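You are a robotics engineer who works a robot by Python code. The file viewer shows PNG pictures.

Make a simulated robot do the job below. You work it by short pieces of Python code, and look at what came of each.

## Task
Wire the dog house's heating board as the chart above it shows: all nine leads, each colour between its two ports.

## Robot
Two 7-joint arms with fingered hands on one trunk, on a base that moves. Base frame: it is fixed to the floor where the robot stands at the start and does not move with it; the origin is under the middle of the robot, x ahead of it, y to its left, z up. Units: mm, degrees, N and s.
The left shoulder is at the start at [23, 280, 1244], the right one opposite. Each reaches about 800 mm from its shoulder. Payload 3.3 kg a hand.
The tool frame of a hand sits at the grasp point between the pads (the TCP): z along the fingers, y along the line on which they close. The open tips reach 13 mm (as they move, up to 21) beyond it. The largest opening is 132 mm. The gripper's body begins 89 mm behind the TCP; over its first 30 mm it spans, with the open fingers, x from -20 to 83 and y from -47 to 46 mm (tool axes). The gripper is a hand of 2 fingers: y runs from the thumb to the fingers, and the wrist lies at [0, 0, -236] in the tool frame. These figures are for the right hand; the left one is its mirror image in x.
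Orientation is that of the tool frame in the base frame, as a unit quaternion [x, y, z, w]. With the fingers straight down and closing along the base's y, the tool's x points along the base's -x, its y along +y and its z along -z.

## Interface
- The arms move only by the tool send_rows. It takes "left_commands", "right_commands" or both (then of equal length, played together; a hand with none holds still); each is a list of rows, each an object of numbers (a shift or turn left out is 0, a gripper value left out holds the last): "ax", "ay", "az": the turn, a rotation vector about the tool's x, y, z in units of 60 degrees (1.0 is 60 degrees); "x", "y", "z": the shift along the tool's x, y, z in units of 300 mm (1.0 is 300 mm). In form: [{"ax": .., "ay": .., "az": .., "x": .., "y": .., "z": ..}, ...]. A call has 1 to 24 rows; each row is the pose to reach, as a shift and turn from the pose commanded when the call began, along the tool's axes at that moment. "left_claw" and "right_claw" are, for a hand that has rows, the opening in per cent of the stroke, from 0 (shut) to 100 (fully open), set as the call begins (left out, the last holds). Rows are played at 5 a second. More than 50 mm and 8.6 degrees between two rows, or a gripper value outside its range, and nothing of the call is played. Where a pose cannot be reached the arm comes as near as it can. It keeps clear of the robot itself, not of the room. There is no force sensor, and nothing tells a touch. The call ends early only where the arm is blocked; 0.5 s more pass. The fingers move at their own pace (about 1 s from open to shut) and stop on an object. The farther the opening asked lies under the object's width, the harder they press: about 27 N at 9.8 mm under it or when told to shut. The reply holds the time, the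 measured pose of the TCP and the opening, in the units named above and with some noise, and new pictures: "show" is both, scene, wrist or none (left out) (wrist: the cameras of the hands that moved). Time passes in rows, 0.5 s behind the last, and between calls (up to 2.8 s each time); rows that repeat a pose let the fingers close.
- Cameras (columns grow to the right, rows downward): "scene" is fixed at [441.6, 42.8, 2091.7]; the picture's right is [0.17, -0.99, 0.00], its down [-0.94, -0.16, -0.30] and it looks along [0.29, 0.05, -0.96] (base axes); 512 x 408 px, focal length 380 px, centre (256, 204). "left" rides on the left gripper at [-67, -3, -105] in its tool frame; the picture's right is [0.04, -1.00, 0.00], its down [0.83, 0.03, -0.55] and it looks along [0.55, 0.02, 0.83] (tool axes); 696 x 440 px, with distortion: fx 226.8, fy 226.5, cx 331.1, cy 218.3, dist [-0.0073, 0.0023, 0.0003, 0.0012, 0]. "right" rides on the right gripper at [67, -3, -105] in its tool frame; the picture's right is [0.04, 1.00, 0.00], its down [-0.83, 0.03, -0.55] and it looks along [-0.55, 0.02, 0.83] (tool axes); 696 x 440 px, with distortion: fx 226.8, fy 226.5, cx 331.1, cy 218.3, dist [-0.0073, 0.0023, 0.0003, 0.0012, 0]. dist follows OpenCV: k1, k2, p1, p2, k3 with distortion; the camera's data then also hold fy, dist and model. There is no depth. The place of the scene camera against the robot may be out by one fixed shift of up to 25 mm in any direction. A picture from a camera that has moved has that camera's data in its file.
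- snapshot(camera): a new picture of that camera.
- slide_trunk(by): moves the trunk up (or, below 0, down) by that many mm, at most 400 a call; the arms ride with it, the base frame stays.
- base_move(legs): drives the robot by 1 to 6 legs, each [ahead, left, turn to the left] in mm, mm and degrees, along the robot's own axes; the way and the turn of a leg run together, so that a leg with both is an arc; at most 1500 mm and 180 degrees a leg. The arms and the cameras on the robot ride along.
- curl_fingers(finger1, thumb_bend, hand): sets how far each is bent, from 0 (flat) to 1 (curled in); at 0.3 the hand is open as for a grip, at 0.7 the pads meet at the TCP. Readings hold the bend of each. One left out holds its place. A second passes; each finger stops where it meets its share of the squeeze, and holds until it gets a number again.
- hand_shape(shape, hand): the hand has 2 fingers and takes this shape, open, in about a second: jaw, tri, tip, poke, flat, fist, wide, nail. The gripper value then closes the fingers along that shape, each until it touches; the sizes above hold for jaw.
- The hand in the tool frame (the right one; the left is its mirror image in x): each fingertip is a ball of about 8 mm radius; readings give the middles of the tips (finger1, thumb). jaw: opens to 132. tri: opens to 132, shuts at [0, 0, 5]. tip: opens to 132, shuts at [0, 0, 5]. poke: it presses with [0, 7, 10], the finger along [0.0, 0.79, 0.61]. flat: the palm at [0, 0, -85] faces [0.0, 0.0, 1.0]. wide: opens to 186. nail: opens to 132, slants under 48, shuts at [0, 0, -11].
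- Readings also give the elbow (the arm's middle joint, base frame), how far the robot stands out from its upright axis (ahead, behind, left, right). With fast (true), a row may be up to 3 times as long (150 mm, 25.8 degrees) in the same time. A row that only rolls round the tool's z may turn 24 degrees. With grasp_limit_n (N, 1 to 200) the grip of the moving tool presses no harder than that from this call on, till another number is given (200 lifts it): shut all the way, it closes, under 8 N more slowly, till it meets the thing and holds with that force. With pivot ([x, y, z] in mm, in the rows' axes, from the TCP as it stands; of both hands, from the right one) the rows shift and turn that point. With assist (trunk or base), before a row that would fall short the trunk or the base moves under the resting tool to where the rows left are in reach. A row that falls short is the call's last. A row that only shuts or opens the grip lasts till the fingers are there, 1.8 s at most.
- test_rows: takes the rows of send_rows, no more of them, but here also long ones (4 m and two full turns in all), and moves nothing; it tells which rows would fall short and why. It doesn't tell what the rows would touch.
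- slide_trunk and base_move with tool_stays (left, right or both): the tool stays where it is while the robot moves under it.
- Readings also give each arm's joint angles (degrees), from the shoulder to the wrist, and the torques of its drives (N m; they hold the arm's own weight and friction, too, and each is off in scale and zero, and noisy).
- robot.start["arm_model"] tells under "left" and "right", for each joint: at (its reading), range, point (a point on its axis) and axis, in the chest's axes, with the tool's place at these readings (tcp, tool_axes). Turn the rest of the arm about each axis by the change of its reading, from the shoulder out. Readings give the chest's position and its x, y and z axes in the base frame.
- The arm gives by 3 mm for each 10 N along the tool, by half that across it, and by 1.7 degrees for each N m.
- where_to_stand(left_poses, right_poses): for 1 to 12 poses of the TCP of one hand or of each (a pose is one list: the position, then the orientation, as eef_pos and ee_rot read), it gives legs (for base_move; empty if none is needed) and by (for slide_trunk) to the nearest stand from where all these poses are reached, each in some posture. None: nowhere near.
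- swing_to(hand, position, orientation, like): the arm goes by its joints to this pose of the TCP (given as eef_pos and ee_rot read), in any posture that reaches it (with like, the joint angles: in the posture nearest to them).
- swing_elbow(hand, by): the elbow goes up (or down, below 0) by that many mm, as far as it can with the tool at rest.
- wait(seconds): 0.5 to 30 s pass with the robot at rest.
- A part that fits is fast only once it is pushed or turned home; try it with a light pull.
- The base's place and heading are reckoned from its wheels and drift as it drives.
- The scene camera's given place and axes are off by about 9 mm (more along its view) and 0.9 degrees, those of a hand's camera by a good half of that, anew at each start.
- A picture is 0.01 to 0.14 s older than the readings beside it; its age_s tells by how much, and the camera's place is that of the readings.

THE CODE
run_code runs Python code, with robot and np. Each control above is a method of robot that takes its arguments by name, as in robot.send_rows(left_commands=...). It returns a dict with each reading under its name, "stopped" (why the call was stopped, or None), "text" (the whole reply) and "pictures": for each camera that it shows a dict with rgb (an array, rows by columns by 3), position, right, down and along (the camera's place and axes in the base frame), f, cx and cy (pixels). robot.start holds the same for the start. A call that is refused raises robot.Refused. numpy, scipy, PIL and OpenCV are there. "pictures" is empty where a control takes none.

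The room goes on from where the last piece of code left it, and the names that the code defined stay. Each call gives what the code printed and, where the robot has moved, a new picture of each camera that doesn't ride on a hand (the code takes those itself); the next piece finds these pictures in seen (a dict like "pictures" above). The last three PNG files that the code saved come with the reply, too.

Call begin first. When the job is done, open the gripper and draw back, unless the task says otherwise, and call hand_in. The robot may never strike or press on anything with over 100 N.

Request:
begin()

```text
The code runs in /workdir/runs/start0.
clock: 0.0
left_eef_pos: [353.8, 393.7, 1175.0]
left_ee_rot: [0.001, 1.0, 0.0, 0.0]
left_width: 131.7
left_shape: jaw
left_bend: [0.3, 0.3]
left_fingertips: [[0.0, 74.9, 5.4], [-0.1, -75.8, 5.3]]
left_joint angles: [-18.7, 146.4, 28.2, 98.8, -74.6, 50.1, -139.4]
left_joint torques: [8.02, 4.71, 3.07, -3.13, 0.05, 0.01, -0.03]
left_elbow: [131.0, 431.4, 1471.3]
right_eef_pos: [346.1, -14.6, 1156.3]
right_ee_rot: [-0.001, 1.0, -0.001, 0.0]
right_width: 131.9
right_shape: jaw
right_bend: [0.3, 0.3]
right_fingertips: [[0.1, 73.4, 5.5], [0.7, -74.2, 4.7]]
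right_joint angles: [135.4, -10.7, -102.8, 73.7, -83.2, 47.8, 82.2]
right_joint torques: [11.1, 6.28, 4.23, -3.05, 0.15, 0.01, 0.01]
right_elbow: [226.0, -200.0, 1439.4]
trunk travel left (down, up): [-525.0, 236.0]
robot x, y, heading: [-0.5, -0.3, 0.2]
stands out: [444.0, 280.0, 507.0, 339.0]
chest position: [6.6, 2.8, 1243.1]
chest axes: [[0.9998, 0.0, -0.0178], [0.0, 1.0, -0.0018], [0.0178, 0.0018, 0.9998]]
at 0 s; pictures: scene
```

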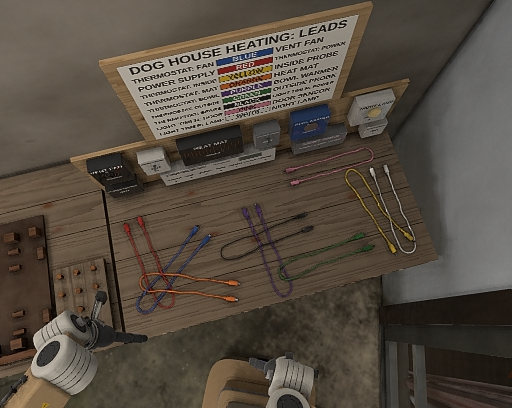

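```python
from PIL import Image
import cv2, json
print({k:v for k,v in robot.start.items() if k not in('pictures','text')})
def save(p,name,scale=1,crop=None):
    im=Image.fromarray(p['rgb'] if isinstance(p,dict) else p)
    if crop: im=im.crop(crop)
    if scale!=1: im=im.resize((int(im.width*scale),int(im.height*scale)),Image.LANCZOS)
    im.save(name)
s=robot.snapshot(camera='scene')
print(s.keys())
save(s['pictures']['scene'],'s.png',3)
l=robot.snapshot(camera='left'); r=robot.snapshot(camera='right')
save(l['pictures']['left'],'l.png',1.5);save(r['pictures']['right'],'r.png',1.5)
print({k:v for k,v in r['pictures']['right'].items() if k!='rgb'})
print({k:v for k,v in s['pictures']['scene'].items() if k!='rgb'})
```

```text
{'stopped': None, 'clock': 0.0, 'left_eef_pos': [353.8, 393.7, 1175.0], 'left_ee_rot': [0.001, 1.0, 0.0, 0.0], 'left_width': 131.7, 'left_shape': 'jaw', 'left_bend': [0.3, 0.3], 'left_fingertips': [[0.0, 74.9, 5.4], [-0.1, -75.8, 5.3]], 'left_joint angles': [-18.7, 146.4, 28.2, 98.8, -74.6, 50.1, -139.4], 'left_joint torques': [8.02, 4.71, 3.07, -3.13, 0.05, 0.01, -0.03], 'left_elbow': [131.0, 431.4, 1471.3], 'right_eef_pos': [346.1, -14.6, 1156.3], 'right_ee_rot': [-0.001, 1.0, -0.001, 0.0], 'right_width': 131.9, 'right_shape': 'jaw', 'right_bend': [0.3, 0.3], 'right_fingertips': [[0.1, 73.4, 5.5], [0.7, -74.2, 4.7]], 'right_joint angles': [135.4, -10.7, -102.8, 73.7, -83.2, 47.8, 82.2], 'right_joint torques': [11.1, 6.28, 4.23, -3.05, 0.15, 0.01, 0.01], 'right_elbow': [226.0, -200.0, 1439.4], 'trunk travel left (down, up)': [-525.0, 236.0], 'robot x, y, heading': [-0.5, -0.3, 0.2], 'stands out': [444.0, 280.0, 507.0, 339.0], 'chest position': [6.6, 2.8, 1243.1], 'chest axes': [[0.9998, 0.0, -0.0178], [0.0, 1.0, -0.0018], [0.0178, 0.0018, 0.9998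]], 'arm_model': {'left': {'at': [-18.71, 146.43, 28.18, 98.81, -74.63, 50.08, -139.36], 'range': [[-66.0, 170.0], [-23.0, 147.0], [-147.0, 147.0], [2.0, 144.0], [-84.0, 84.0], [-115.0, 115.0], [-172.0, 172.0]], 'point': [[16.0, 212.0, 1.3], [16.0, 278.0, 1.4], [39.1, 326.2, 70.5], [119.1, 427.5, 230.8], [302.2, 347.5, 222.3], [338.5, 388.9, 177.7], [339.6, 389.0, 122.7]], 'axis': [[0.0, -1.0, -0.0018], [0.9482, 0.0006, -0.3178], [-0.2647, -0.5516, -0.791], [0.2929, 0.7355, -0.6109], [-0.4023, -0.4849, -0.7766], [-0.7588, 0.6512, -0.0136], [-0.0202, -0.0027, 0.9998]], 'slides': [False, False, False, False, False, False, False], 'tcp': [343.3, 389.5, -58.6], 'tool_axes': [[-0.9998, -0.0001, -0.0202], [-0.0001, 1.0, 0.0027], [0.0202, 0.0027, -0.9998]]}, 'right': {'at': [135.44, -10.68, -102.78, 73.73, -83.17, 47.78, 82.22], 'range': [[-66.0, 170.0], [-23.0, 147.0], [-147.0, 147.0], [2.0, 144.0], [-84.0, 84.0], [-115.0, 115.0], [-172.0, 172.0]], 'point': [[16.0, -216.4, 0.5], [16.0, -282.4, 0.4], [76.0, -266.3, 61.8], [217.0, -201.7, 197.0], [279.6, -11.8, 203.7], [332.5, -18.8, 157.2], [333.6, -18.7, 102.2]], 'axis': [[0.0, -1.0, -0.0018], [0.7147, 0.0013, -0.6994], [0.6873, 0.1841, 0.7027], [-0.7257, 0.2161, 0.6532], [0.6509, -0.0918, 0.7536], [0.1349, 0.9908, 0.0042], [0.02, 0.0015, -0.9998]], 'slides': [False, False, False, False, False, False, False], 'tcp': [337.2, -18.4, -79.1], 'tool_axes': [[-0.9998, -0.0004, -0.02], [-0.0004, 1.0, 0.0015], [0.02, 0.0015, -0.9998]]}}}
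dict_keys(['stopped', 'text', 'taken', 'pictures'])
{'position': array([ 280.7,  -17.2, 1261. ]), 'right': array([-0.0417,  0.9991, -0.0017]), 'down': array([0.8331, 0.0357, 0.552 ]), 'along': array([ 0.5516,  0.0216, -0.8339]), 'f': 226.8, 'cx': 331.1, 'cy': 218.3, 'fy': 226.5, 'dist': array([-0.0073,  0.0023,  0.0003,  0.0012,  0.    ]), 'model': 'radial', 'age_s': 0.047}
{'position': array([ 441.6,   42.8, 2091.7]), 'right': array([ 0.1676, -0.9858,  0.    ]), 'down': array([-0.9417, -0.1601, -0.2957]), 'along': array([ 0.2916,  0.0496, -0.9553]), 'f': 380.4, 'cx': 256.0, 'cy': 204.0, 'age_s': 0.071}
at 0 s; pictures: s.png, l.png, r.png
```

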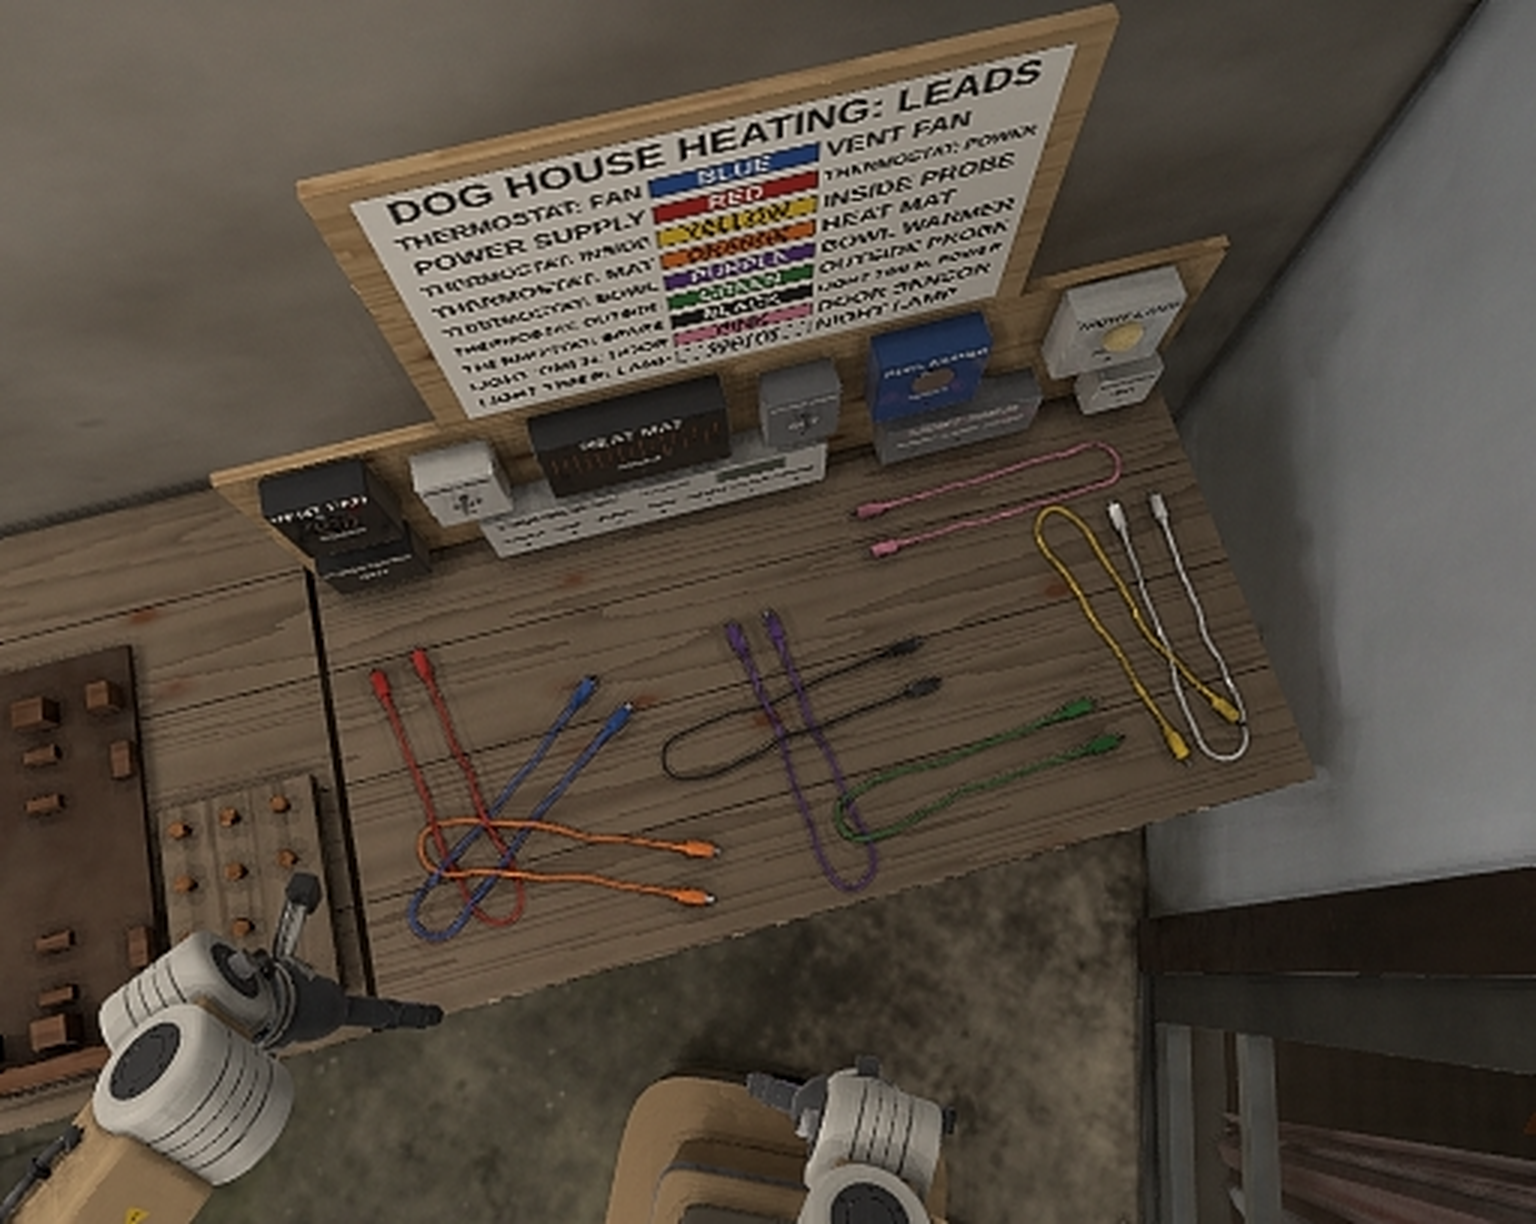

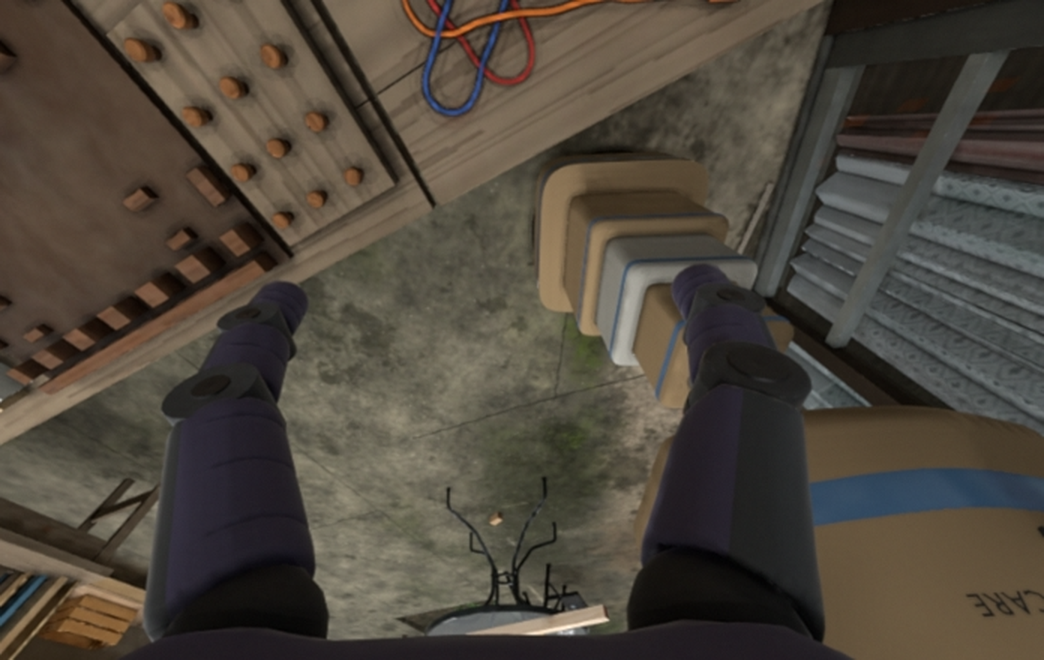

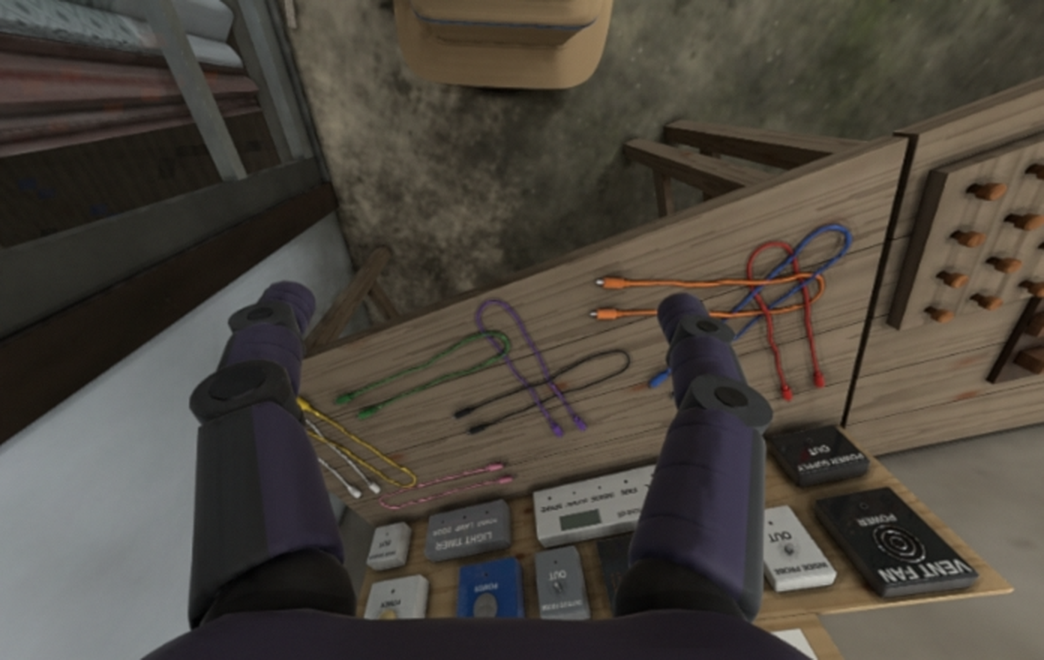

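```python
import time
from scipy.spatial.transform import Rotation as Rot
np.set_printoptions(precision=2,suppress=True,linewidth=160)
def Kof(p): return np.array([[p['f'],0,p['cx']],[0,p.get('fy',p['f']),p['cy']],[0,0,1.]])
def Rc(p):
    M=np.array([p['right'],p['down'],p['along']]).T
    u,_,vt=np.linalg.svd(M); return u@vt
def ray(p,uv):
    d=p.get('dist',None)
    xy=cv2.undistortPoints(np.array([[uv]],float),Kof(p),None if d is None else np.array(d,float))[0,0]
    v=Rc(p)@np.array([xy[0],xy[1],1.]); return np.array(p['position'],float),v/np.linalg.norm(v)
def proj(p,X):
    X=np.atleast_2d(np.array(X,float)); c=(X-p['position'])@Rc(p)
    d=p.get('dist',None)
    uv,_=cv2.projectPoints(c,np.zeros(3),np.zeros(3),Kof(p),None if d is None else np.array(d,float))
    return uv[:,0].squeeze()
def tri(obs):
    A=np.zeros((3,3));b=np.zeros(3)
    for p,uv in obs:
        o,d=ray(p,uv);M=np.eye(3)-np.outer(d,d);A+=M;b+=M@o
    X=np.linalg.solve(A,b)
    return X,[float(np.linalg.norm(proj(p,X)-np.array(uv))) for p,uv in obs]
def onplane(p,uv,n,c):
    o,d=ray(p,uv);n=np.array(n,float);return o+d*(c-n@o)/(n@d)
def onz(p,uv,z): return onplane(p,uv,[0,0,1],z)
S0=s['pictures']['scene'];R0=r['pictures']['right'];L0=l['pictures']['left']
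for nm,a,b in [('or1',(700,849),(612,283)),('or2',(697,897),(607,314)),('or1b',(700,849),(607,314)),('or2b',(697,897),(612,283)),('red',(380,684),(819,378)),('red2',(421,661),(786,392)),('pink',(870,511),(503,480)),('pink2',(885,549),(494,467)),('green',(1080,709),(368,411)),('green2',(1104,745),(347,398)),('board tl',(213,474),(1010,592))]:
    print(nm,tri([(S0,np.array(a)/3),(R0,np.array(b)/1.5)]))
```

```text
or1 (array([538.21, 162.21, 751.38]), [7.738222889678985, 11.142795400291844])
or2 (array([493.95, 126.22, 900.77]), [0.5203621461688189, 0.8836229993124805])
or1b (array([541.84, 146.15, 829.2 ]), [3.7323684348397683, 5.641240502520227])
or2b (array([489.98, 139.79, 834.14]), [4.077456362370563, 6.543952498747418])
red (array([659.04, 538.51, 824.47]), [4.05373448739742, 6.2308654310829485])
red2 (array([694.17, 500.33, 823.14]), [3.9237560515701433, 5.727241513952114])
pink (array([972.58,  17.13, 823.96]), [2.1312967609191027, 2.3111237431647673])
pink2 (array([928.01,  -5.78, 822.95]), [2.5698303327406378, 2.850651598090566])
green (array([ 780.88, -253.31,  808.53]), [2.9474348728010633, 3.5829051760295694])
green2 (array([ 743.32, -283.7 ,  812.3 ]), [2.801061497601147, 3.5212559419634526])
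board tl (array([ 787.72,  653.58, 1081.49]), [4.631222965887287, 9.308188970861695])
at 0 s; pictures: none, as the robot has not moved
```

```python
for nm,a in [('FR',(1312,777)),('FL',(378,1003)),('BL',(312,572)),('BR',(1165,398)),('wall corner',(1185,415)),('redloop',(500,923)),('whiteplug',(1159,505))]:
    print(nm,onz(S0,np.array(a)/3,825))
for nm,a in [('FR',(300,360)),('FL',(910,137)),('BL',(846,425))]:
    print(nm,onz(R0,np.array(a)/1.5,825))
print(robot.start['text'])
```

```text
FR [ 740.24 -520.11  825.  ]
FL [335.64 440.38 825.  ]
BL [786.93 644.88 825.  ]
BR [1182.73 -327.93  825.  ]
wall corner [1163.58 -353.67  825.  ]
redloop [436.16 333.19 825.  ]
whiteplug [1038.78 -330.27  825.  ]
FR [ 647.34 -327.49  825.  ]
FL [292.84 445.6  825.  ]
BL [762.68 665.12 825.  ]
clock: 0.0
left_eef_pos: [353.8, 393.7, 1175.0]
left_ee_rot: [0.001, 1.0, 0.0, 0.0]
left_width: 131.7
left_shape: jaw
left_bend: [0.3, 0.3]
left_fingertips: [[0.0, 74.9, 5.4], [-0.1, -75.8, 5.3]]
left_joint angles: [-18.7, 146.4, 28.2, 98.8, -74.6, 50.1, -139.4]
left_joint torques: [8.02, 4.71, 3.07, -3.13, 0.05, 0.01, -0.03]
left_elbow: [131.0, 431.4, 1471.3]
right_eef_pos: [346.1, -14.6, 1156.3]
right_ee_rot: [-0.001, 1.0, -0.001, 0.0]
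right_width: 131.9
right_shape: jaw
right_bend: [0.3, 0.3]
right_fingertips: [[0.1, 73.4, 5.5], [0.7, -74.2, 4.7]]
right_joint angles: [135.4, -10.7, -102.8, 73.7, -83.2, 47.8, 82.2]
right_joint torques: [11.1, 6.28, 4.23, -3.05, 0.15, 0.01, 0.01]
right_elbow: [226.0, -200.0, 1439.4]
trunk travel left (down, up): [-525.0, 236.0]
robot x, y, heading: [-0.5, -0.3, 0.2]
stands out: [444.0, 280.0, 507.0, 339.0]
chest position: [6.6, 2.8, 1243.1]
chest axes: [[0.9998, 0.0, -0.0178], [0.0, 1.0, -0.0018], [0.0178, 0.0018, 0.9998]]
at 0 s; pictures: none, as the robot has not moved
```

```python
for z in (0,150,250,350):
    print(z,'R base front',onz(R0,np.array((500,88))/1.5,z),onz(R0,np.array((398,30))/1.5,z),onz(R0,np.array((610,30))/1.5,z),'S',onz(S0,np.array((780,1088))/3,z),onz(S0,np.array((620,1170))/3,z),'L',onz(L0,np.array((620,158))/1.5,z),onz(L0,np.array((540,240))/1.5,z))
print('legs',[onz(R0,np.array(a)/1.5,0) for a in [(632,150),(672,130),(380,255),(395,310)]])
print('rack',[onz(S0,np.array(a)/3,0) for a in [(1145,830),(1145,970),(1145,1220)]],[onz(R0,np.array(a)/1.5,0) for a in [(310,170),(270,10),(355,280)]])
save(L0,'l.png',3,(330,80,696,330)); save(R0,'r.png',3,(200,0,600,200))
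```

```text
0 R base front [241.42 -11.42   0.  ] [ 118.18 -306.09    0.  ] [ 94.28 291.84   0.  ] S [248.67 -10.66   0.  ] [ 79.02 231.36   0.  ] L [245.69 -21.75   0.  ] [-30.45 241.62   0.  ]
150 R base front [246.09 -12.11 150.  ] [ 137.51 -271.72  150.  ] [116.45 255.08 150.  ] S [262.51  -6.83 150.  ] [105.02 217.83 150.  ] L [266.05  26.46 150.  ] [ 22.23 259.01 150.  ]
250 R base front [249.21 -12.56 250.  ] [ 150.4  -248.81  250.  ] [131.24 230.57 250.  ] S [271.73  -4.27 250.  ] [122.36 208.82 250.  ] L [279.63  58.6  250.  ] [ 57.35 270.6  250.  ]
350 R base front [252.32 -13.02 350.  ] [ 163.29 -225.9   350.  ] [146.02 206.06 350.  ] S [280.96  -1.71 350.  ] [139.69 199.8  350.  ] L [293.2   90.74 350.  ] [ 92.46 282.19 350.  ]
legs [array([391.63, 432.57,   0.  ]), array([329.15, 545.9 ,   0.  ]), array([ 794.83, -454.04,    0.  ]), array([1043.34, -425.9 ,    0.  ])]
rack [array([ 786.92, -591.23,    0.  ]), array([ 544.38, -608.48,    0.  ]), array([ 150.62, -636.49,    0.  ])] [array([ 496.47, -649.37,   -0.  ]), array([  89.37, -655.32,    0.  ]), array([ 907.15, -572.11,    0.  ])]
at 0 s; pictures: l.png, r.png
```

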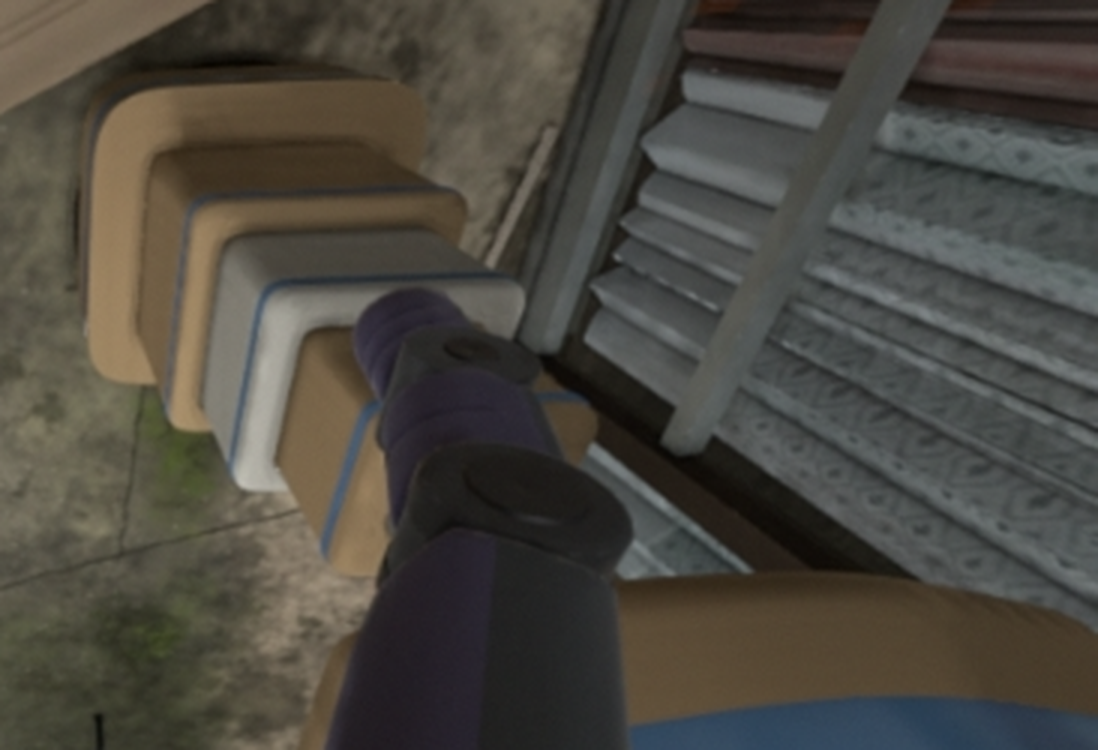

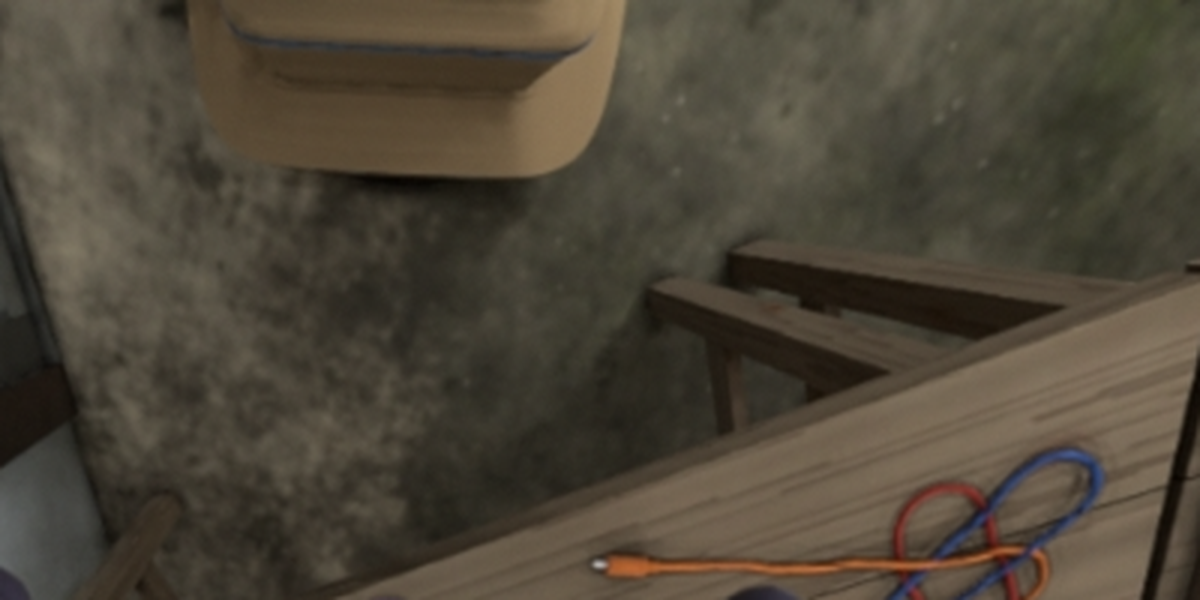

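```python
r=robot.base_move(legs=[[0,0,22.6],[150,-146,0]])
print(r['text'])
```

```text
clock: 3.5
left_eef_pos: [370.4, 419.8, 1174.7]
left_ee_rot: [-0.193, 0.981, -0.001, -0.001]
left_width: 131.7
left_shape: jaw
left_bend: [0.3, 0.3]
left_fingertips: [[0.0, 74.9, 5.4], [-0.1, -75.8, 5.3]]
left_joint angles: [-18.8, 146.5, 28.1, 98.7, -74.6, 50.2, -139.5]
left_joint torques: [8.2, 4.36, 2.96, -3.26, 0.05, 0.0, -0.04]
left_elbow: [152.5, 371.0, 1469.9]
right_eef_pos: [520.8, 37.5, 1156.1]
right_ee_rot: [-0.195, 0.981, -0.002, 0.0]
right_width: 131.9
right_shape: jaw
right_bend: [0.3, 0.3]
right_fingertips: [[0.1, 73.4, 5.5], [0.7, -74.2, 4.7]]
right_joint angles: [135.5, -10.8, -102.8, 73.6, -83.2, 47.9, 82.1]
right_joint torques: [11.4, 5.82, 4.29, -3.33, 0.1, 0.02, 0.01]
right_elbow: [480.5, -177.1, 1434.8]
trunk travel left (down, up): [-525.0, 236.0]
robot x, y, heading: [194.6, -81.0, 22.2]
stands out: [444.0, 306.0, 507.0, 339.0]
chest position: [199.7, -74.9, 1243.3]
chest axes: [[0.925, 0.3797, -0.0177], [-0.3798, 0.9251, -0.0017], [0.0158, 0.0083, 0.9998]]
at 4 s; pictures: scene
```

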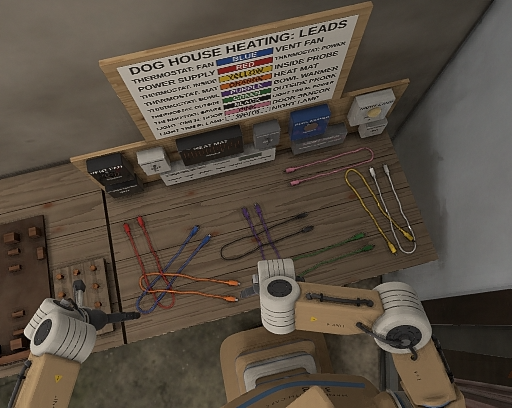

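```python
TH=np.radians(22.8); T0=np.array([538.,-40,0]); RT=Rot.from_euler('z',TH).as_matrix()
def T2B(p): return T0+np.array(p,float)@RT.T
def B2T(p): return (np.array(p,float)-T0)@RT
ST=dict(r)
def upd(r):
    global ST
    for k,v in r.items():
        if k not in('pictures',): ST[k]=v
    if r.get('stopped'): print('STOPPED:',r['stopped'])
    return r
def pose(h): return np.array(ST[h+'_eef_pos'],float),Rot.from_quat(ST[h+'_ee_rot']).as_matrix()
def poseT(h):
    p,R=pose(h); return B2T(p),RT.T@R
def ori(h,yaw=0,tilt=0,roll=0,top=False):
    # table frame. tilt: fingers lean forward (along yaw dir); camera behind unless top; roll about horizontal forward axis
    R=np.diag([-1.,1,-1])
    if (h=='left')!=top: R=R@np.diag([-1.,-1,1])
    return Rot.from_euler('z',yaw,degrees=True).as_matrix()@Rot.from_euler('x',roll,degrees=True).as_matrix()@Rot.from_euler('y',-tilt,degrees=True).as_matrix()@R
def mkrow(p0,R0_,p,R):
    d=R0_.T@(p-p0)/300; a=Rot.from_matrix(R0_.T@R).as_rotvec(degrees=True)/60
    return dict(x=float(d[0]),y=float(d[1]),z=float(d[2]),ax=float(a[0]),ay=float(a[1]),az=float(a[2]))
def interp(p0,R0_,wps,step,astep):
    out=[];pa,Ra=p0,R0_
    for p,R in wps:
        p=np.array(p,float)
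        if R is None:R=Ra
        rv=Rot.from_matrix(Ra.T@R).as_rotvec()
        n=max(1,int(np.ceil(max(np.linalg.norm(p-pa)/step,np.degrees(np.linalg.norm(rv))/astep))))
        for i in range(1,n+1): out.append((pa+(p-pa)*i/n,Ra@Rot.from_rotvec(rv*i/n).as_matrix()))
        pa,Ra=p,R
    return out
AM=robot.start['arm_model']
def fk(h,q):
    m=AM[h];R=np.eye(3);t=np.zeros(3);pts=[];axs=[]
    for i in range(7):
        a=np.array(m['axis'][i]);a=a/np.linalg.norm(a);c=np.array(m['point'][i])
        pts.append(R@c+t);axs.append(R@a)
        Ri=Rot.from_rotvec(a*np.radians(q[i]-m['at'][i])).as_matrix()
        t=t+R@(c-Ri@c);R=R@Ri
    return R@np.array(m['tcp'])+t,R@np.array(m['tool_axes']).T,np.array(pts),np.array(axs)
def chest():
    return B2T(ST['chest position']),RT.T@np.array(ST['chest axes']).T
def fkT(h,q,ch=None):
    c,C=ch or chest();p,R,pts,ax=fk(h,q);return c+C@p,C@R,c+pts@C.T
for h in('left','right'):
    print(fkT(h,ST[h+'_joint angles']),poseT(h))
print(chest())
print(fk('right',[0]*7)); print(fk('left',[0]*7))
```

```text
(array([  20.07,  485.42, 1177.71]), array([[-1.  ,  0.01,  0.  ],
       [ 0.01,  1.  ,  0.  ],
       [-0.  ,  0.  , -1.  ]]), array([[-307.6 ,  310.79, 1243.96],
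       [-307.04,  376.79, 1243.94],
       [-282.19,  424.81, 1312.56],
       [-198.2 ,  525.49, 1471.2 ],
       [ -15.8 ,  444.29, 1459.34],
       [  19.95,  485.4 , 1414.05],
       [  19.96,  485.37, 1359.04]])) (array([  23.68,  488.82, 1174.7 ]), array([[-1.  ,  0.01, -0.  ],
       [ 0.01,  1.  , -0.  ],
       [ 0.  , -0.  , -1.  ]]))
(array([   9.88,   78.04, 1158.53]), array([[-1.  ,  0.01,  0.  ],
       [ 0.01,  1.  , -0.  ],
       [-0.  , -0.  , -1.  ]]), array([[-311.19, -117.61, 1243.88],
       [-311.75, -183.61, 1243.9 ],
       [-250.62, -167.74, 1304.24],
       [-106.92, -103.71, 1436.85],
       [ -42.58,   85.65, 1442.2 ],
       [   9.5 ,   78.08, 1394.87],
       [   9.59,   78.08, 1339.86]])) (array([  14.18,   78.11, 1156.1 ]), array([[-1.  ,  0.01, -0.  ],
       [ 0.01,  1.  , -0.  ],
       [ 0.  , -0.  , -1.  ]]))
(array([-325.39,   98.92, 1243.3 ]), array([[ 1.  ,  0.01,  0.02],
       [-0.01,  1.  ,  0.  ],
       [-0.02, -0.  ,  1.  ]]))
(array([  18.51, -280.85, -795.95]), array([[ 0.,  1.,  0.],
       [ 1., -0.,  0.],
       [ 0.,  0., -1.]]), array([[  16.  , -216.4 ,    0.5 ],
       [  16.01, -282.4 ,    0.37],
       [  16.33, -282.22,  -86.98],
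       [  45.23, -281.79, -290.69],
       [  17.51, -281.41, -488.82],
       [  17.71, -281.29, -559.6 ],
       [  17.89, -281.2 , -614.61]]), array([[ 0., -1., -0.],
       [-1.,  0., -0.],
       [ 0.,  0., -1.],
       [-0., -1., -0.],
       [-1.,  0., -0.],
       [-0., -1., -0.],
       [ 0.,  0., -1.]]))
(array([  18.53,  279.32, -795.  ]), array([[-0.,  1.,  0.],
       [ 1.,  0.,  0.],
       [ 0.,  0., -1.]]), array([[  16.  ,  212.  ,    1.3 ],
       [  16.01,  278.  ,    1.4 ],
       [  16.25,  278.14,  -85.96],
       [  45.23,  278.48, -289.72],
       [  17.57,  278.84, -487.79],
       [  17.74,  278.94, -558.65],
       [  17.96,  279.05, -613.66]]), array([[ 0., -1., -0.],
       [ 1.,  0.,  0.],
       [-0., -0.,  1.],
       [ 0., -1., -0.],
       [ 1.,  0.,  0.],
       [ 0., -1., -0.],
       [-0., -0.,  1.]]))
at 4 s; pictures: none, as the robot has not moved
```

```python
def go(h,wps,step=40,astep=7.5,claw=None,show=None,base=None,hold=0,test=False,**kw):
    # wps in table frame; list of (p,R)
    if isinstance(wps,tuple): wps=[wps]
    p0,Rr=base if base is not None else poseT(h)
    path=interp(p0,Rr,wps,step,astep)
    path+= [path[-1]]*hold
    if test:
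        rows=[mkrow(p0,Rr,p,R) for p,R in path]
        if len(rows)>24: rows=[rows[int(i)] for i in np.linspace(0,len(rows)-1,24)]
        return robot.test_rows(**{h+'_commands':rows})
    r=None
    while path:
        ch,path=path[:24],path[24:]
        a={h+'_commands':[mkrow(p0,Rr,p,R) for p,R in ch]}
        if claw is not None:a[h+'_claw']=claw
        if show and not path:a['show']=show
        r=upd(robot.send_rows(**a,**kw))
        if r.get('stopped'): break
        p0,Rr=ch[-1]
    return r
def cam(h):
    p=robot.snapshot(camera=h)['pictures'][h]; return toT(p)
def toT(p):
    p=dict(p);p['position']=B2T(p['position'])
    for k in('right','down','along'):p[k]=RT.T@np.array(p[k])
    return p
def show(p,name,scale=1.5,crop=None,rot=True):
    im=Image.fromarray(p['rgb'])
    if crop: im=im.crop(crop)
    im=im.resize((int(im.width*scale),int(im.height*scale)),Image.BICUBIC)
    if rot: im=im.rotate(180)
    im.save(name)
def info(h):
    p,R=poseT(h);print(h,'p',p,'z',R[:,2].round(3),'w',ST[h+'_width'],'q',ST[h+'_joint angles'],'elb',B2T(ST[h+'_elbow']))
print(go('right',(np.array([200,0,1020]),ori('right',0,56)),test=True)['text'])
r=go('right',(np.array([200,0,1020]),ori('right',0,56)))
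info('right')
P1=cam('right');show(P1,'a.png',2)
```

```text
every row is in reach
right fingertips at the last pose, as now bent (base frame): [[696.0, 106.0, 1018.0], [753.0, -30.0, 1018.0]]
right p [ 197.24   -0.69 1021.8 ] z [ 0.83 -0.   -0.56] w 131.9 q [115.9, -5.2, -128.5, 105.4, -63.6, -38.9, 112.1] elb [ -44.28 -138.89 1349.6 ]
at 6 s; pictures: scene, a.png
```

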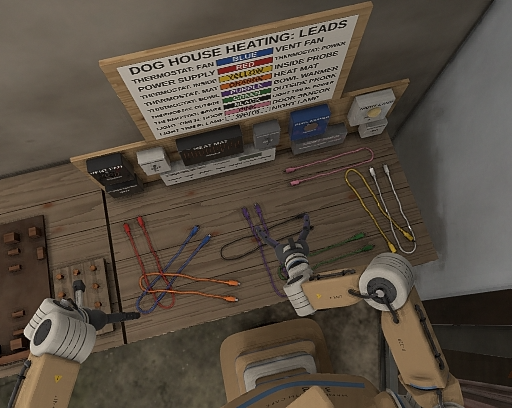

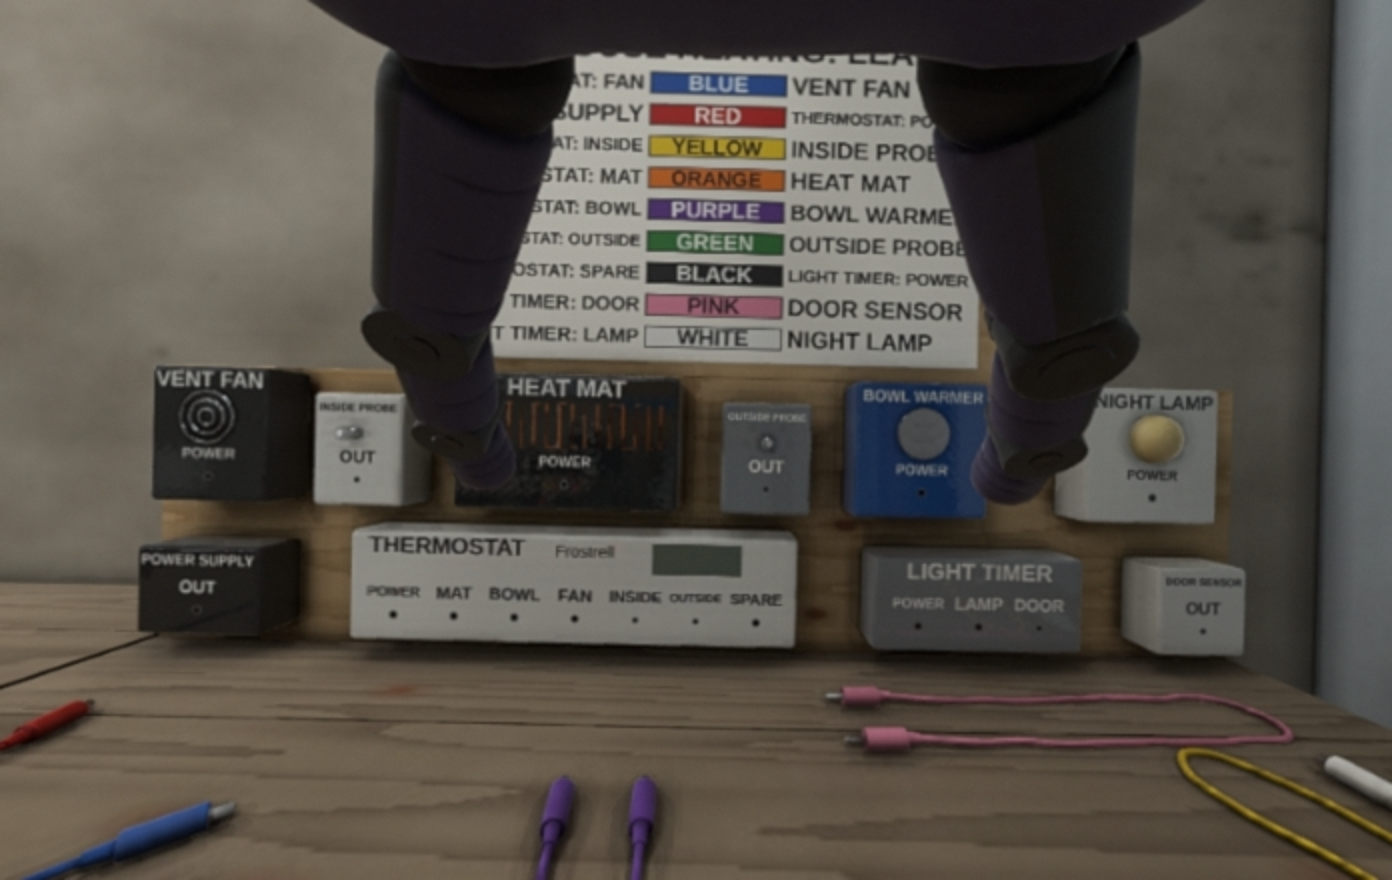

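```python
L=[]
for i in range(6):
    r=upd(robot.wait(seconds=0.5));p,R=poseT('right');L.append(np.r_[p,Rot.from_matrix(ori('right',0,56).T@R).as_rotvec(degrees=True)])
print(np.array(L))
P1=cam('right');print(P1['position'],P1['along'])
go('right',(np.array([250,-150,1020]),ori('right',0,56)),hold=2);info('right');P2=cam('right');show(P2,'a.png',2)
go('right',(np.array([250,150,1020]),ori('right',0,56)),hold=2);info('right');P3=cam('right');show(P3,'b.png',2)
```

```text
[[ 197.3    -0.82 1022.      0.04    0.12    0.18]
 [ 197.3    -0.82 1022.      0.04    0.12    0.18]
 [ 197.3    -0.82 1022.      0.04    0.12    0.18]
 [ 197.34   -0.73 1022.      0.04    0.12    0.18]
 [ 197.34   -0.73 1022.      0.04    0.12    0.18]
 [ 197.34   -0.73 1022.      0.04    0.12    0.18]]
[  73.41   -3.42 1025.3 ] [ 1.    0.02 -0.01]
right p [ 250.25 -148.91 1020.  ] z [ 0.83  0.   -0.56] w 131.9 q [108.8, 32.6, -125.0, 106.6, -39.2, -45.0, 62.4] elb [ -63.06 -322.13 1305.8 ]
right p [ 252.37  148.51 1018.2 ] z [ 0.83 -0.01 -0.56] w 131.9 q [67.7, -13.0, -68.7, 63.4, -27.5, -77.8, 6.3] elb [ -52.65  -95.57 1145.9 ]
at 15 s; pictures: scene, a.png, b.png
```

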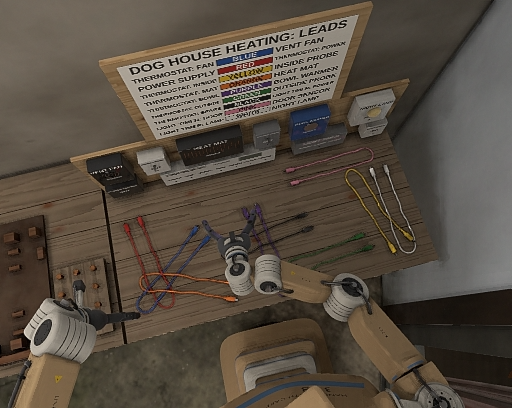

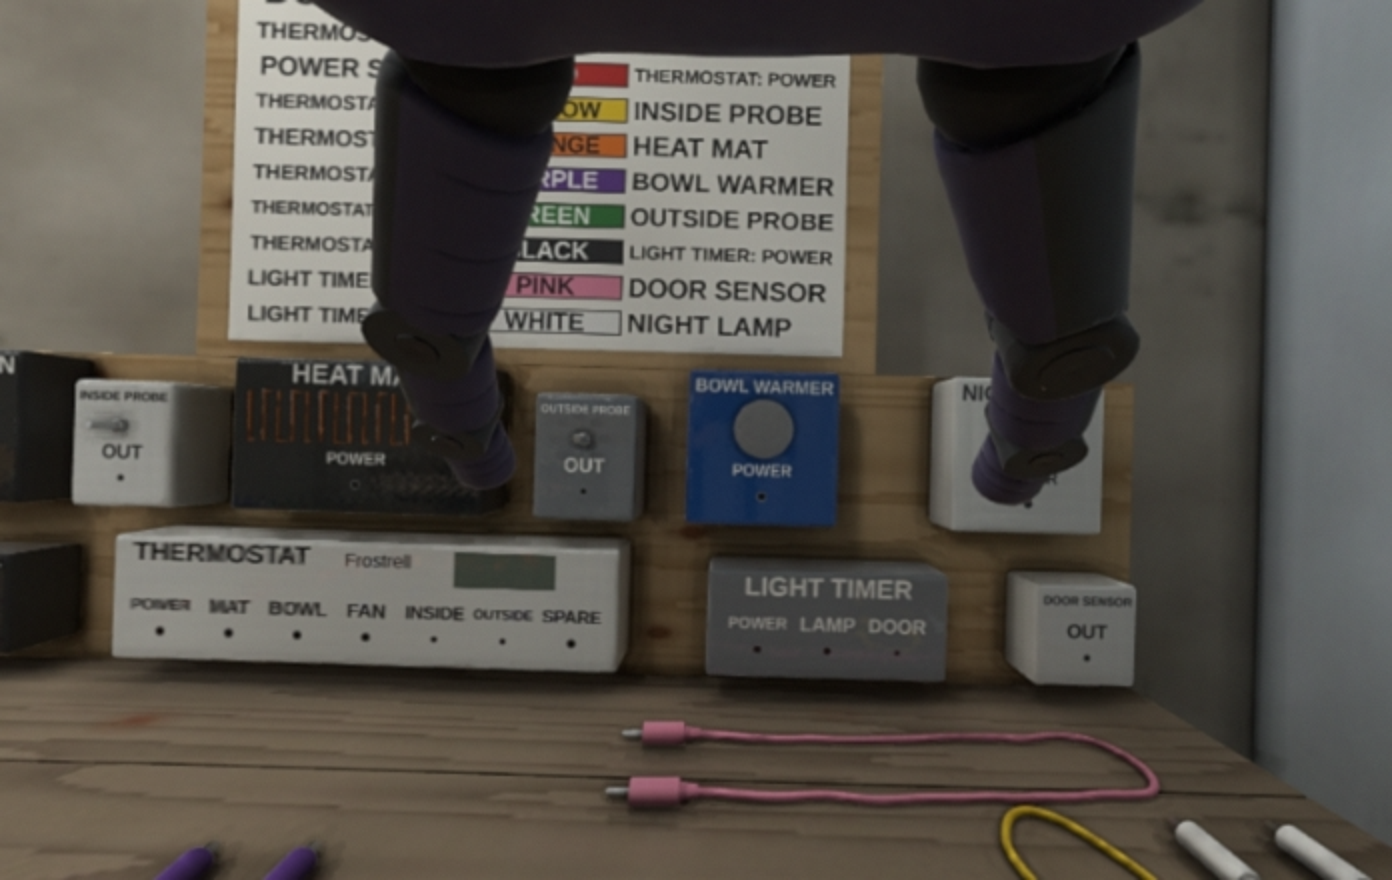

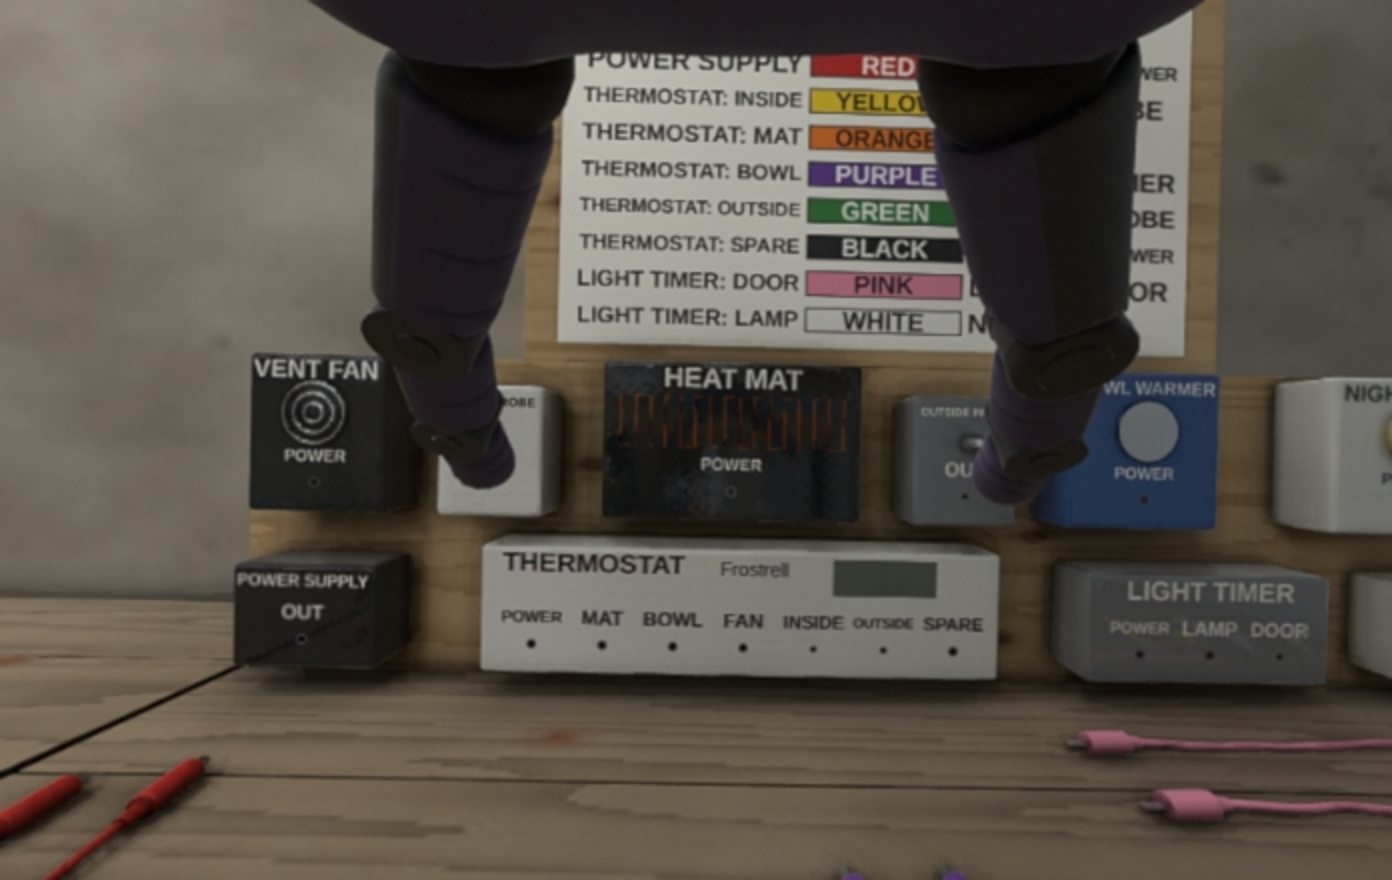

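```python
def raw(x,y,sc=2,crop=(0,0,696,440)): return np.array([crop[2]-x/sc-0.5,crop[3]-y/sc-0.5])
def blob(p,uv,rad=4,it=3):
    g=p['rgb'].astype(float).mean(2);uv=np.array(uv,float)
    yy,xx=np.mgrid[0:g.shape[0],0:g.shape[1]]
    for i in range(it):
        d=np.hypot(xx-uv[0],yy-uv[1]);ring=g[(d>rad)&(d<rad+2)];bg=np.median(ring)
        w=np.clip(bg-g,0,None)*(d<=rad);w=np.clip(w-0.25*w.max(),0,None)
        if w.sum()==0:break
        uv=np.array([(w*xx).sum(),(w*yy).sum()])/w.sum()
    return uv
obs={
'fan':[(P1,208,476),(P3,314,482)],
'inprobe':[(P1,357,479),(P2,121,477)],
'mat':[(P1,565,483),(P2,355,484),(P3,731,491)],
'outprobe':[(P1,766,489),(P2,583,491),(P3,965,496)],
'bowl':[(P1,921,492),(P2,761,496),(P3,1144,499)],
'lamp':[(P1,1152,497),(P2,1028,504)],
'psu':[(P1,197,609),(P3,301,638)],
'tpower':[(P1,393,614),(P2,160,631),(P3,531,643)],
'tmat':[(P1,453,616),(P2,228,633),(P3,602,645)],
'tbowl':[(P1,514,617),(P2,297,635),(P3,672,646)],
'tfan':[(P1,574,619),(P2,365,637),(P3,743,648)],
'tin':[(P1,635,620),(P2,434,639),(P3,813,649)],
'tout':[(P1,695,621),(P2,502,641),(P3,883,650)],
'tspare':[(P1,756,623),(P2,571,644),(P3,953,651)],
'lpower':[(P1,918,626),(P2,757,649),(P3,1140,654)],
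'llamp':[(P1,978,627),(P2,827,651),(P3,1210,655)],
'ldoor':[(P1,1039,628),(P2,897,653),(P3,1280,657)],
'door':[(P1,1203,631),(P2,1087,658)]}
PORT={}
for k,o in obs.items():
    X,e=tri([(p,blob(p,raw(x,y),3) if k not in('fan','psu','mat','lamp') else raw(x,y)) for p,x,y in o]);PORT[k]=X;print(k,X,np.round(e,2))
for k,o in {'pinktip':[(P1,826,696),(P2,623,734),(P3,1064,744)],'pinktip2':[(P1,845,740),(P2,607,792),(P3,1141,807)],'knot':[(P1,402,690),(P2,136,721),(P3,556,737)],'boardTR':[(P1,1232,392),(P2,1134,383)],'chartBR':[(P1,977,367),(P2,842,356),(P3,1183,356)]}.items():
    print(k,tri([(p,raw(x,y)) for p,x,y in o]))
```

```text
fan [471.22 471.52 977.22] [0.44 0.51]
inprobe [474.48 338.37 975.85] [0.65 0.74]
mat [475.9  149.61 979.56] [0.56 1.33 0.71]
outprobe [478.21 -30.55 980.37] [0.43 0.86 0.86]
bowl [ 479.65 -169.55  981.78] [0.51 0.66 0.83]
lamp [ 487.79 -380.11  983.25] [0.35 0.4 ]
psu [473.71 482.26 854.74] [0.11 0.13]
tpower [474.06 301.36 855.83] [0.4  1.08 0.89]
tmat [474.44 246.26 856.67] [0.41 0.99 0.83]
tbowl [475.06 191.53 857.39] [0.44 0.93 0.8 ]
tfan [475.66 136.96 858.13] [0.45 0.82 0.72]
tin [476.19  82.62 858.89] [0.45 0.73 0.65]
tout [477.    28.45 859.52] [0.52 0.66 0.55]
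tspare [477.51 -25.63 860.13] [0.49 0.61 0.57]
lpower [ 479.39 -170.97  862.  ] [0.63 0.5  0.52]
llamp [ 479.8  -225.23  862.89] [0.63 0.45 0.47]
ldoor [ 480.59 -279.52  863.45] [0.69 0.44 0.47]
door [ 490.7  -433.85  861.73] [0.04 0.04]
pinktip (array([431.46, -80.19, 822.09]), [0.6791881403588512, 0.7153617698203844, 0.09423431667519507])
pinktip2 (array([378.81, -84.04, 822.95]), [1.1287572306399922, 0.7282706559594041, 0.8918499199563101])
knot (array([435.48, 264.73, 810.24]), [0.8532735655616542, 1.6591218301262836, 0.6499334023386237])
boardTR (array([ 535.17, -498.59, 1087.83]), [0.30576206067638917, 0.34125346432111225])
chartBR (array([ 523.88, -237.25, 1102.48]), [0.33646203575979405, 0.942820858509264, 0.7148742092237215])
at 15 s; pictures: none, as the robot has not moved
```

```python
LA=cam('left')
go('right',(np.array([200,-100,1050]),ori('right',0,50)))
r=go('left',(np.array([-60,430,1000]),ori('left',0,0,top=True)),hold=2);info('left')
LB=cam('left')
show(LA,'a.png',2,rot=False);show(LB,'b.png',2,rot=False)
```

```text
left p [ -63.46  426.3  1001.8 ] z [-0.  0. -1.] w 131.7 q [-33.9, 133.1, 34.9, 140.3, -58.2, 15.2, -99.4] elb [-165.94  577.86 1402.1 ]
at 20 s; pictures: scene, a.png, b.png
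```

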